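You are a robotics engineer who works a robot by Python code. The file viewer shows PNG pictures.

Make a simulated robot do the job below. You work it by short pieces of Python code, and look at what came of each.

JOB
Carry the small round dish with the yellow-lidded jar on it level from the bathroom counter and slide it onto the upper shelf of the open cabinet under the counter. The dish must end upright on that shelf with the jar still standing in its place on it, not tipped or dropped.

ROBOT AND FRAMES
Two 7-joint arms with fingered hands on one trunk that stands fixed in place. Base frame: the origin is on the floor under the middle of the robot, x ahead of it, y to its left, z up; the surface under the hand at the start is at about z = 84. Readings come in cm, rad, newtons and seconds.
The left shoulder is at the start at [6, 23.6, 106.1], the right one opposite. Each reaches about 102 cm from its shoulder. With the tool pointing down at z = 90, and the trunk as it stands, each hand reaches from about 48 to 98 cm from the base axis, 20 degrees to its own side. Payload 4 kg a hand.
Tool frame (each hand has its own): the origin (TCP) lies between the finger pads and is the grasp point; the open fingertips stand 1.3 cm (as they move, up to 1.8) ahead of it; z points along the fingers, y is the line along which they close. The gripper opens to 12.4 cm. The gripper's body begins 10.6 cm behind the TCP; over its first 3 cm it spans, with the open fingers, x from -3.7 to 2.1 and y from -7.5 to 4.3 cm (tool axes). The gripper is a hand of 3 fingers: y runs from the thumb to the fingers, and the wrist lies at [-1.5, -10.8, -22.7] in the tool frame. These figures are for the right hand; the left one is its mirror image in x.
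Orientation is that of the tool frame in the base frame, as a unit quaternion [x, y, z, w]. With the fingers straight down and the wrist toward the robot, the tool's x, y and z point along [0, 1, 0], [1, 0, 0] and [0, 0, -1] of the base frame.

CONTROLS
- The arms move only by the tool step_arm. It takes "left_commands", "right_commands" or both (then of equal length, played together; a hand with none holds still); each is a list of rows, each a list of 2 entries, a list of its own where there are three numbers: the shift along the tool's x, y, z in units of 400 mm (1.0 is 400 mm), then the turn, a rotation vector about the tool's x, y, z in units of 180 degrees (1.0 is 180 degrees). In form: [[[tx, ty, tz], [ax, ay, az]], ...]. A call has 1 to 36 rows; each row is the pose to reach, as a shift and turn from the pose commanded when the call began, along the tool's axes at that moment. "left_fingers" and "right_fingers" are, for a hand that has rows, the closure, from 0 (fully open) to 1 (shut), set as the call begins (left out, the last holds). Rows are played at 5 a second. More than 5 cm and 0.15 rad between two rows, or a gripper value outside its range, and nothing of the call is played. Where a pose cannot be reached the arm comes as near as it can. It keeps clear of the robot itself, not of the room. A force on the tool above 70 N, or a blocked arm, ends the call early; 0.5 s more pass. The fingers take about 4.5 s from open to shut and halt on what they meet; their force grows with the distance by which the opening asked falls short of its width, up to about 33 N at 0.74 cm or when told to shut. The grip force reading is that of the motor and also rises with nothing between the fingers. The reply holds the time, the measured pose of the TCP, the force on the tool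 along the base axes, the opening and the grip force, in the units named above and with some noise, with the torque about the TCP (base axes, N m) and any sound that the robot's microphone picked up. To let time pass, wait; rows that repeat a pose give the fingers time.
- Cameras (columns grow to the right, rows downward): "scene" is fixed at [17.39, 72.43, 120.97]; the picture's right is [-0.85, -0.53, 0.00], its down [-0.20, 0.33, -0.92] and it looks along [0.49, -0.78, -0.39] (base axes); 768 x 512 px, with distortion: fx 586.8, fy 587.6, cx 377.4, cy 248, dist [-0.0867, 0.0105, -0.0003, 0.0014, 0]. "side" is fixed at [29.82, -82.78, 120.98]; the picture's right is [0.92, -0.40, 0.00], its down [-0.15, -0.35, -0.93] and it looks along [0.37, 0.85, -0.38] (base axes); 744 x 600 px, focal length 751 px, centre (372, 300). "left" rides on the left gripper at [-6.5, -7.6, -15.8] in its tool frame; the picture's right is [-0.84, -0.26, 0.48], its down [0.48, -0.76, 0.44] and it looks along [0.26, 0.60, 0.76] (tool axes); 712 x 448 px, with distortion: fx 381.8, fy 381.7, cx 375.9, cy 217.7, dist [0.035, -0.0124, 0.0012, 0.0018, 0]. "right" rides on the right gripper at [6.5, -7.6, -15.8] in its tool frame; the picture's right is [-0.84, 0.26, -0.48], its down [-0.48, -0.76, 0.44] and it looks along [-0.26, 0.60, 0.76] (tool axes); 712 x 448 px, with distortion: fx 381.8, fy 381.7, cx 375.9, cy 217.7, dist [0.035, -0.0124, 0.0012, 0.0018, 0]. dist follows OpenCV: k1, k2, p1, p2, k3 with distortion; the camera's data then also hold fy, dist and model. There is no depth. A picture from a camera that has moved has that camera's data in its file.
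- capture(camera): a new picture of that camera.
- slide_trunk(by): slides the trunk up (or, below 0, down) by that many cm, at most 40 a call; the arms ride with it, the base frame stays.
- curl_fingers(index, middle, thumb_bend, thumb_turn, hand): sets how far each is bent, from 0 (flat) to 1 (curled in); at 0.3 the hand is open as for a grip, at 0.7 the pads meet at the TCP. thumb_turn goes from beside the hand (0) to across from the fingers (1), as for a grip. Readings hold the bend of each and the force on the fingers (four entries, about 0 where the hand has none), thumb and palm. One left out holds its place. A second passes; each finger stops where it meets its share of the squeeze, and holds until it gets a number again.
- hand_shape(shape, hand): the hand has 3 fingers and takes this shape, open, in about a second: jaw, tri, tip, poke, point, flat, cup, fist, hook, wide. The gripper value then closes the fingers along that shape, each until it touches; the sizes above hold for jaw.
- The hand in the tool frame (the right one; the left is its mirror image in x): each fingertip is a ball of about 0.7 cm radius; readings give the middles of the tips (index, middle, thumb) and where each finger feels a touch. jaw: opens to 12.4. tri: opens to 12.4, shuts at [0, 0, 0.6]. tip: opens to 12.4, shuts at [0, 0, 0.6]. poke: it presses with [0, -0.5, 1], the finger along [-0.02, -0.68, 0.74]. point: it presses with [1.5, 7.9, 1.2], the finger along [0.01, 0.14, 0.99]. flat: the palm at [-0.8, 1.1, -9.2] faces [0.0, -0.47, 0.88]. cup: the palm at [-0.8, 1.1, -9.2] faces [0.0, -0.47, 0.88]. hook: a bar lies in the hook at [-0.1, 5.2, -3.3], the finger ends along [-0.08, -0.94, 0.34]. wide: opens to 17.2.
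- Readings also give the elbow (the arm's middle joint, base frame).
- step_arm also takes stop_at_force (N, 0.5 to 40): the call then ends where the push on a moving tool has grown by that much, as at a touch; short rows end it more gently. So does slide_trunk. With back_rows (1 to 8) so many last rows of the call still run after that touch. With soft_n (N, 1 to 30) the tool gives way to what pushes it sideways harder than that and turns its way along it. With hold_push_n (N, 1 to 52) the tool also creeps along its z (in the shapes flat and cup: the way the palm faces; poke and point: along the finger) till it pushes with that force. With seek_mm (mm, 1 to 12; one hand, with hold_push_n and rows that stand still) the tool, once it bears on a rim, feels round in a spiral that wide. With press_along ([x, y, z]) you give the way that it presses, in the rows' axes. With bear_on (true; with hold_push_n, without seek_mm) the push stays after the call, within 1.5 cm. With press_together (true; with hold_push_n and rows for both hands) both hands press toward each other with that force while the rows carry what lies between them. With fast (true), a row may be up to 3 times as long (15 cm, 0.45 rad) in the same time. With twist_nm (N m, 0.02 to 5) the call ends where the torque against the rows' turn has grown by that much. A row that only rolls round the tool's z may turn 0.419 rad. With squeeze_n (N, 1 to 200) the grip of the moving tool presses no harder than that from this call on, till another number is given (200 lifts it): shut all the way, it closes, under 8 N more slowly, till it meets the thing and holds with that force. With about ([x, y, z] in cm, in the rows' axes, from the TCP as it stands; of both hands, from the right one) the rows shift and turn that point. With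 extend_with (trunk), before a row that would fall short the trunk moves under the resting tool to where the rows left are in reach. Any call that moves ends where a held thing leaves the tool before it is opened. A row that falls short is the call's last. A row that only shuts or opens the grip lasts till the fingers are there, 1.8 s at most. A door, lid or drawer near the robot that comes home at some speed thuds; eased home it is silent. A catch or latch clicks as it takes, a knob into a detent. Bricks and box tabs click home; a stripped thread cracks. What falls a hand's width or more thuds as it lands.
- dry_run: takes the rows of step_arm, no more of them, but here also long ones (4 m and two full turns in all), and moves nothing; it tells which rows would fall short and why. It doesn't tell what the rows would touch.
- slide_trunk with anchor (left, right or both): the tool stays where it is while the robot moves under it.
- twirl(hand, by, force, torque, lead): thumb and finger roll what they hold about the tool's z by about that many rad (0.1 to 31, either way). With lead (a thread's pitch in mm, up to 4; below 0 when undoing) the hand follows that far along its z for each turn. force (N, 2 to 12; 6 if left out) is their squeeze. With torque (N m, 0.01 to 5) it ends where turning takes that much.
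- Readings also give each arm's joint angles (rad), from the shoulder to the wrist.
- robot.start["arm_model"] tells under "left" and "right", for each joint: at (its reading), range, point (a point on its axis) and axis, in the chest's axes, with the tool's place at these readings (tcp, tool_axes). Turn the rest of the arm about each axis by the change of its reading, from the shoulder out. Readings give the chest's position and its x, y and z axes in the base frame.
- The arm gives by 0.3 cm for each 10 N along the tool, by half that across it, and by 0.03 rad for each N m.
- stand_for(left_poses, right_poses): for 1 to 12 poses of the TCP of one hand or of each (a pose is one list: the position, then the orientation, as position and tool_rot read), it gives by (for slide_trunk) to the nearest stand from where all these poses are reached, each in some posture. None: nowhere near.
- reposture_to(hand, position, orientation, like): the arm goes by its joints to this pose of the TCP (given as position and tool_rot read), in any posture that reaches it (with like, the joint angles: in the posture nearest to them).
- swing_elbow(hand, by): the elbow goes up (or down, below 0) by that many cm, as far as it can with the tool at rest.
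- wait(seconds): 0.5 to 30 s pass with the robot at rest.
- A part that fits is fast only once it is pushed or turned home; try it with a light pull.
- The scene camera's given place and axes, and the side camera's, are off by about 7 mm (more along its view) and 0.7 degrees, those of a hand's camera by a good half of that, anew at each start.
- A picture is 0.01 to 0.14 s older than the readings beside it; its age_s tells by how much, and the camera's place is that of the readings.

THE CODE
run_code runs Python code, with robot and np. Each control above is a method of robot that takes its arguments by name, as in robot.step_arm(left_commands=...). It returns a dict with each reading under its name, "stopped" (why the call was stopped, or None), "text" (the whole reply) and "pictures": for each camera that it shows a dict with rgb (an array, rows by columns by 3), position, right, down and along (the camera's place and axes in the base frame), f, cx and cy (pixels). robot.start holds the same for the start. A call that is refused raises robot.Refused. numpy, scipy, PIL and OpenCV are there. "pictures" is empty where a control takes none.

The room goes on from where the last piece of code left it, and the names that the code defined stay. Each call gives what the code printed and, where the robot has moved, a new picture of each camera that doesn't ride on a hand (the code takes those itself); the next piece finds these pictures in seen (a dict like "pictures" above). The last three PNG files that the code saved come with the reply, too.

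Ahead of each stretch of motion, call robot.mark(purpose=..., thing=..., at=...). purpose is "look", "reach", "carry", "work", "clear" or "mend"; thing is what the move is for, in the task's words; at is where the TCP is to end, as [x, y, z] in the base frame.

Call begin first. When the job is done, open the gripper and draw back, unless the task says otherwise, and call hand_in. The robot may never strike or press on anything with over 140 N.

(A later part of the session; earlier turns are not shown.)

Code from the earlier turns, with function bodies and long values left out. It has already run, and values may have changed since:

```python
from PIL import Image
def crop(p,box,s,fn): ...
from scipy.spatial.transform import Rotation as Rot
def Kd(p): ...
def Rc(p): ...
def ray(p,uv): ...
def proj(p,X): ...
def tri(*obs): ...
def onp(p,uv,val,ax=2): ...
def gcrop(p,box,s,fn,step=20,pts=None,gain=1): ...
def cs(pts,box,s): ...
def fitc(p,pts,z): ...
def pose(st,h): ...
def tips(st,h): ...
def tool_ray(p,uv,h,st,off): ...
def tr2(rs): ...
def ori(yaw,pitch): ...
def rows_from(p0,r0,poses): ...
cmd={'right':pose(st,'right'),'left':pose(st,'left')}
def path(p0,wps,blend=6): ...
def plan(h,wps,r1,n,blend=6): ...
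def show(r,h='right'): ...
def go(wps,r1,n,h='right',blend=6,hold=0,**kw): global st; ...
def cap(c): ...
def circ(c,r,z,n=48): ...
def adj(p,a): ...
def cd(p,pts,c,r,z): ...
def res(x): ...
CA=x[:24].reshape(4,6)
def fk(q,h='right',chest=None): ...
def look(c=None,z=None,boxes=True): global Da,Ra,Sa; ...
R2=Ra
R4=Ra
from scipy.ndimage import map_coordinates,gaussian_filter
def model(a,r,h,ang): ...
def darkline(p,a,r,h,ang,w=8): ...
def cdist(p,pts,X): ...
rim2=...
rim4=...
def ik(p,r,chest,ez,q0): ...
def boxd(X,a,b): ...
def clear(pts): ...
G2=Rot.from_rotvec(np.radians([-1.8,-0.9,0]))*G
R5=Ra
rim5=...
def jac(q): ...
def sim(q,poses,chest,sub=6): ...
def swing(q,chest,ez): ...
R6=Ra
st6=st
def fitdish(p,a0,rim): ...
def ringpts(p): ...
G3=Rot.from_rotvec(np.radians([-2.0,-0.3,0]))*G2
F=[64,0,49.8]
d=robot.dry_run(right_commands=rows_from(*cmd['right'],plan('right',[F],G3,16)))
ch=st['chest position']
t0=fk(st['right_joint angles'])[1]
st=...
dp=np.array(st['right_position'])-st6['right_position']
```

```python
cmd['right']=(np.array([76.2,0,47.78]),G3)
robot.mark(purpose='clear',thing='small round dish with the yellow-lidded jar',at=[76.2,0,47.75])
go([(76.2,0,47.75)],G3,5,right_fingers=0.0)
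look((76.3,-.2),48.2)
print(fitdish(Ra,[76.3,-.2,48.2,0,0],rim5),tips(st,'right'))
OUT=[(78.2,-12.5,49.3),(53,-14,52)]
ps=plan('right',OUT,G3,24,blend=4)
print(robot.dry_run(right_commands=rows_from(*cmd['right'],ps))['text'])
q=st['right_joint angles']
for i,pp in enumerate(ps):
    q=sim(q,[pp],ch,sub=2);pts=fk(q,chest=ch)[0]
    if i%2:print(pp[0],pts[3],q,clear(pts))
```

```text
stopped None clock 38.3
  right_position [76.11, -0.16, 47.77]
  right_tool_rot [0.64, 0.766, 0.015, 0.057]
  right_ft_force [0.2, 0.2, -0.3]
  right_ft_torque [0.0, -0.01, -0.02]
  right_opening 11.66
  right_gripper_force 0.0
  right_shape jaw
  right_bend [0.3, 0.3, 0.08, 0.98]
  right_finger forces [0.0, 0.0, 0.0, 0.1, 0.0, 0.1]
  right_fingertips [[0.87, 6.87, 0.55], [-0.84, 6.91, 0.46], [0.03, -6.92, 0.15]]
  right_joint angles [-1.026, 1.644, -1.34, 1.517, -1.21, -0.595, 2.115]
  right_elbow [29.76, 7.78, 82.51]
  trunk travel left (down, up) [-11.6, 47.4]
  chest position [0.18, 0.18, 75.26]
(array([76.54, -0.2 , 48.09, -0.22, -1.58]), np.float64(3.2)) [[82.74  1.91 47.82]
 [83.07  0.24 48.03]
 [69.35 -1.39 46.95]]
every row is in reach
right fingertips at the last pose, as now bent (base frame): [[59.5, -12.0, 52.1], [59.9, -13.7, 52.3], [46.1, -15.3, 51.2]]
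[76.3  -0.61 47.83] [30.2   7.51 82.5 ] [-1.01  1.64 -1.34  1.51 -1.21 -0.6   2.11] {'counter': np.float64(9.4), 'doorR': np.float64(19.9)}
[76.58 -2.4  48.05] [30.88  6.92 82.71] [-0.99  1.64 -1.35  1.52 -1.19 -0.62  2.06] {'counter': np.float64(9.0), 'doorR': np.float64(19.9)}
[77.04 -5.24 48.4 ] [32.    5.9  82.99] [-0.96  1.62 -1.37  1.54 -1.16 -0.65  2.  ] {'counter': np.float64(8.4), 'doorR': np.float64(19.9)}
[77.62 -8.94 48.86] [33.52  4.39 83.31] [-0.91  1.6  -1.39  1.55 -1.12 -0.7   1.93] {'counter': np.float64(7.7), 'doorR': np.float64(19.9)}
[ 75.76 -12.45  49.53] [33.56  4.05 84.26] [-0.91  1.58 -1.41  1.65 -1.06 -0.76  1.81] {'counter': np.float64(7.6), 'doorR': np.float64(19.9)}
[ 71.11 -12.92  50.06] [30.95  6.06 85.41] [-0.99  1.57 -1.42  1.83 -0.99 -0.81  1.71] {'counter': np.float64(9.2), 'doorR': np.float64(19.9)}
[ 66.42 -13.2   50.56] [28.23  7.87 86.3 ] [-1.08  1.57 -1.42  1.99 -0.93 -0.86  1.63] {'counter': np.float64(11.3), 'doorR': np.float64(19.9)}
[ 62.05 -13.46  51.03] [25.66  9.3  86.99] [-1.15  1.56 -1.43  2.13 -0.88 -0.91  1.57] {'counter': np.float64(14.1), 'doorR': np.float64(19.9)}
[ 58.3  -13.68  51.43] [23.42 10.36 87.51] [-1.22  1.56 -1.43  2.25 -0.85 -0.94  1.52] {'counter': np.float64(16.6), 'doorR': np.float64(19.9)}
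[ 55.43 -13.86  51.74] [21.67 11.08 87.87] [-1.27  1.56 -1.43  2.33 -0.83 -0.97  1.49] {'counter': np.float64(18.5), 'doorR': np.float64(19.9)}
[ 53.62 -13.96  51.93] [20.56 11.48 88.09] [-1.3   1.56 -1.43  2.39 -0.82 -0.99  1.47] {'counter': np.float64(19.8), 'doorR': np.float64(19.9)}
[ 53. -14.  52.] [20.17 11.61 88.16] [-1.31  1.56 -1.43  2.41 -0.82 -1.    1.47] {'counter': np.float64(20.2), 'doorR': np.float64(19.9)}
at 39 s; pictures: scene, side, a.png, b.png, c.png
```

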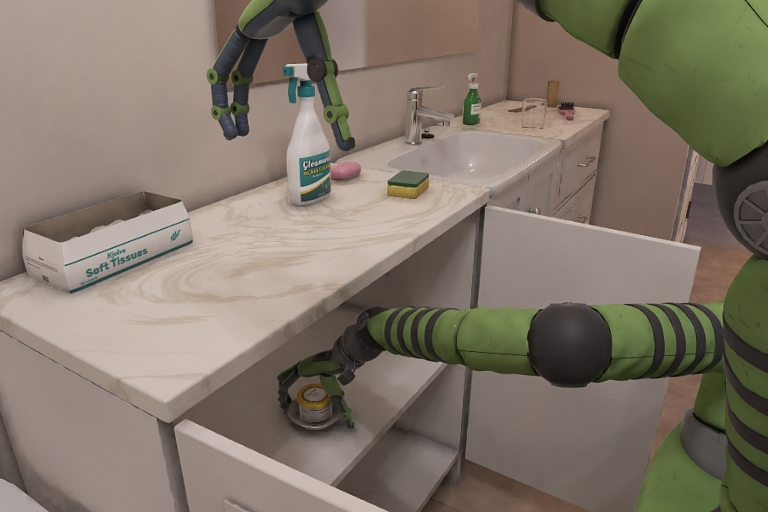

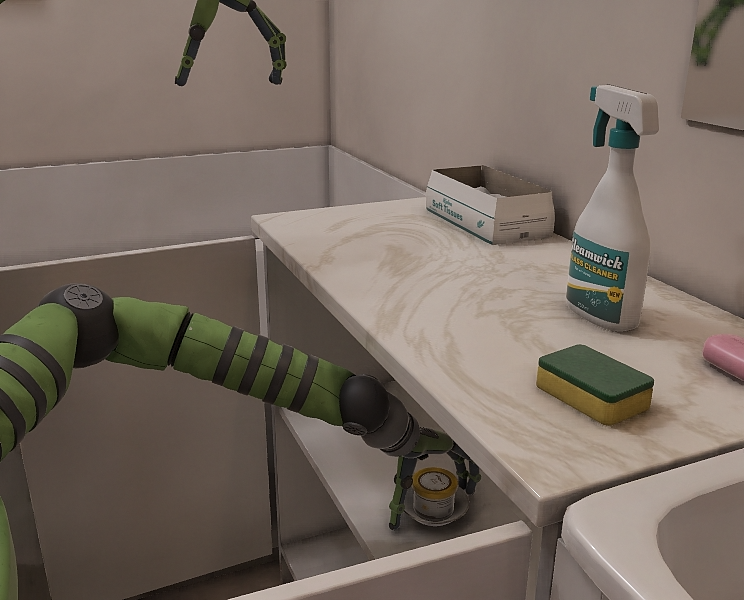

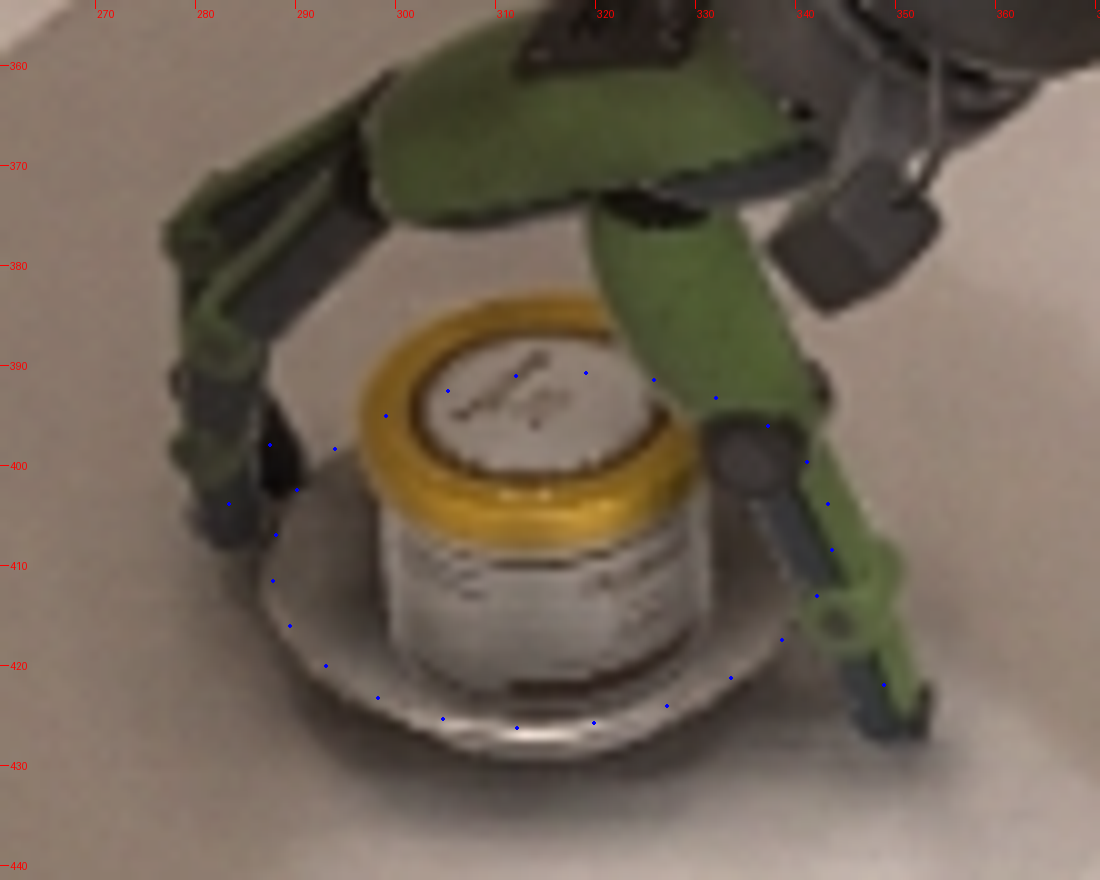

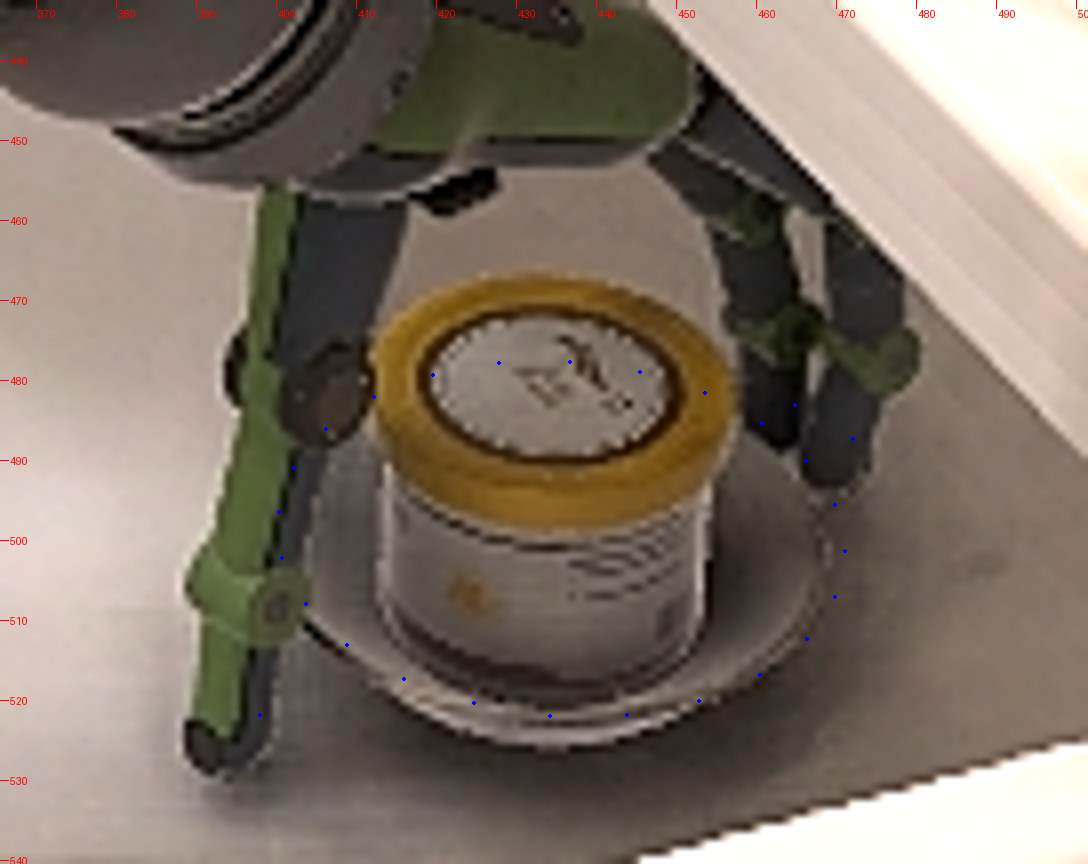

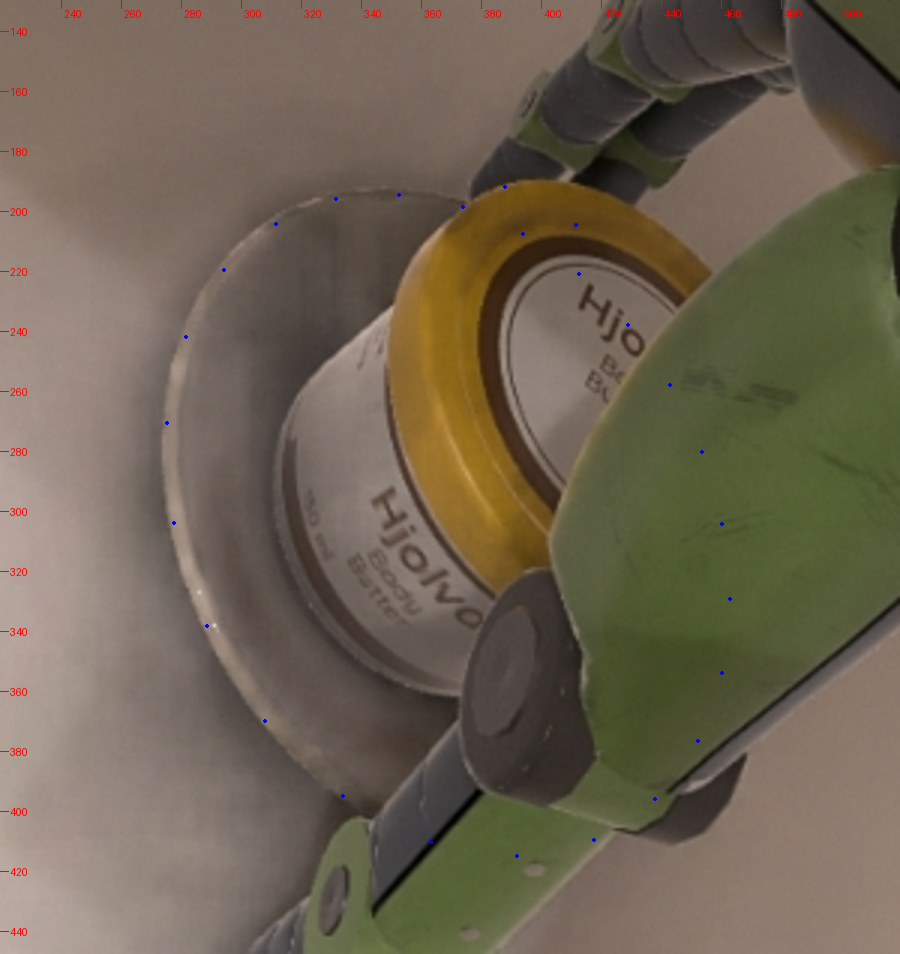

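```python
OUT=[(77.7,-12.5,49.2),(53,-14,52)]
robot.mark(purpose='clear',thing='small round dish with the yellow-lidded jar',at=list(OUT[-1]))
go(OUT,G3,24,blend=4)
Sa,Da,Ra=adj(cap('scene'),CA[0]),adj(cap('side'),CA[1]),adj(cap('right'),CA[3])
X=circ((76.35,-.2),5.45,48.15,24)
for p,fn,w,s,g in((Sa,'a.png',70,7,1.5),(Da,'b.png',85,6,1.9)):
    u,v=proj(p,[76.35,-.2,48.2])[0].astype(int);gcrop(p,(u-w,v-w,u+w,v+w),s,fn,step=10,pts=proj(p,X),gain=g)
Image.fromarray(Ra['rgb']).save('c.png')
```

```text
stopped None clock 44.5
  right_position [52.97, -14.18, 52.05]
  right_tool_rot [0.64, 0.766, 0.015, 0.057]
  right_ft_force [-0.6, 0.2, -0.5]
  right_ft_torque [0.0, -0.03, 0.01]
  right_opening 11.66
  right_gripper_force 0.1
  right_shape jaw
  right_bend [0.3, 0.3, 0.08, 0.98]
  right_finger forces [0.1, 0.0, 0.0, 0.0, 0.0, 0.1]
  right_fingertips [[0.87, 6.87, 0.55], [-0.84, 6.91, 0.46], [0.0, -7.0, 0.12]]
  right_joint angles [-1.309, 1.555, -1.438, 2.412, -0.813, -1.004, 1.463]
  right_elbow [20.05, 11.81, 88.21]
  trunk travel left (down, up) [-11.6, 47.4]
  chest position [0.15, 0.18, 75.31]
at 45 s; pictures: scene, side, a.png, b.png, c.png
```

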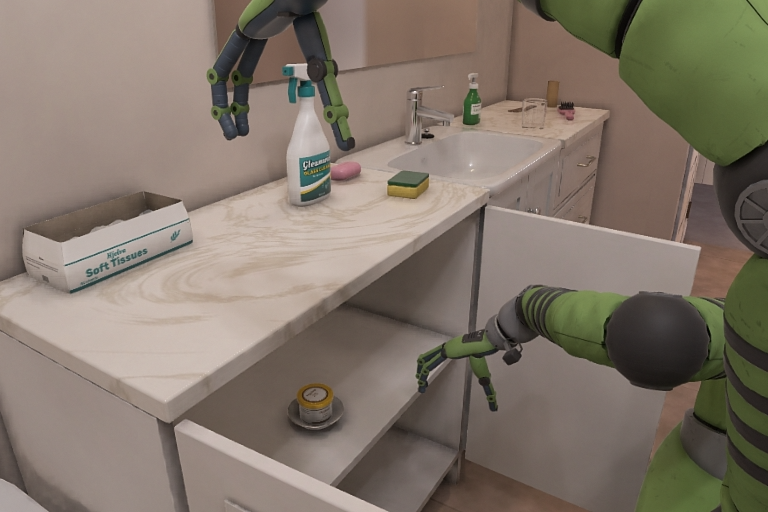

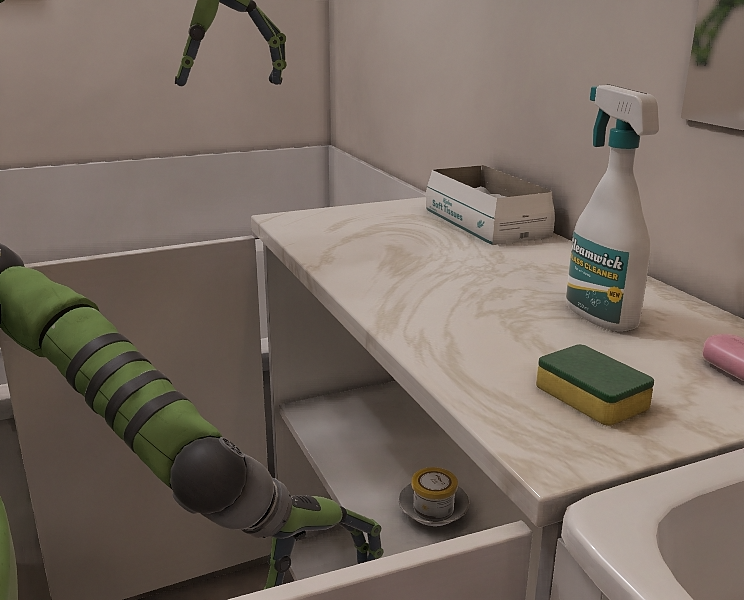

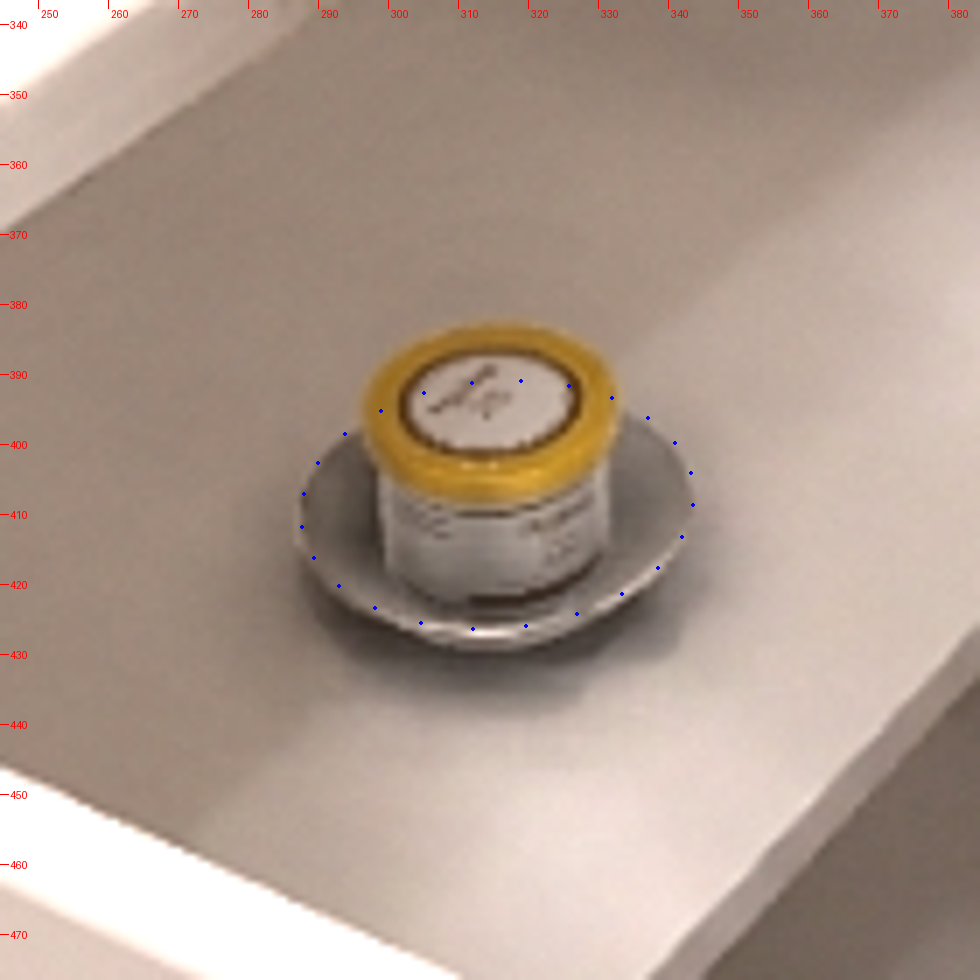

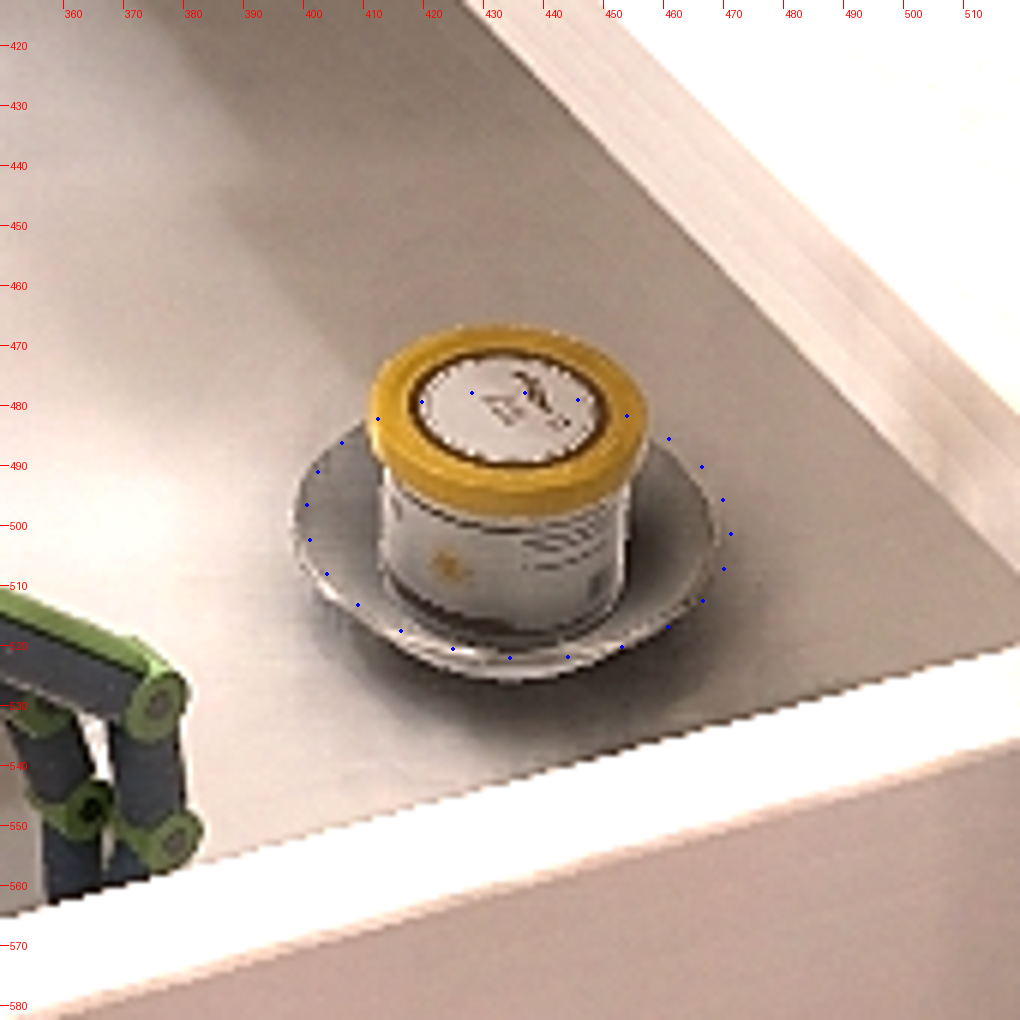

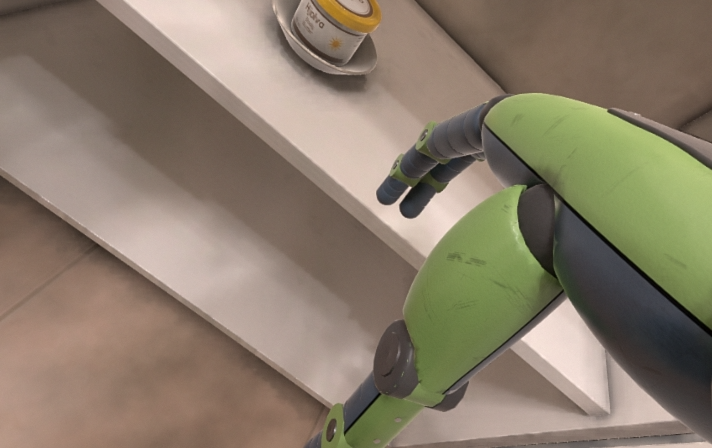

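Request:
hand_in()

```text
Handed in.
```

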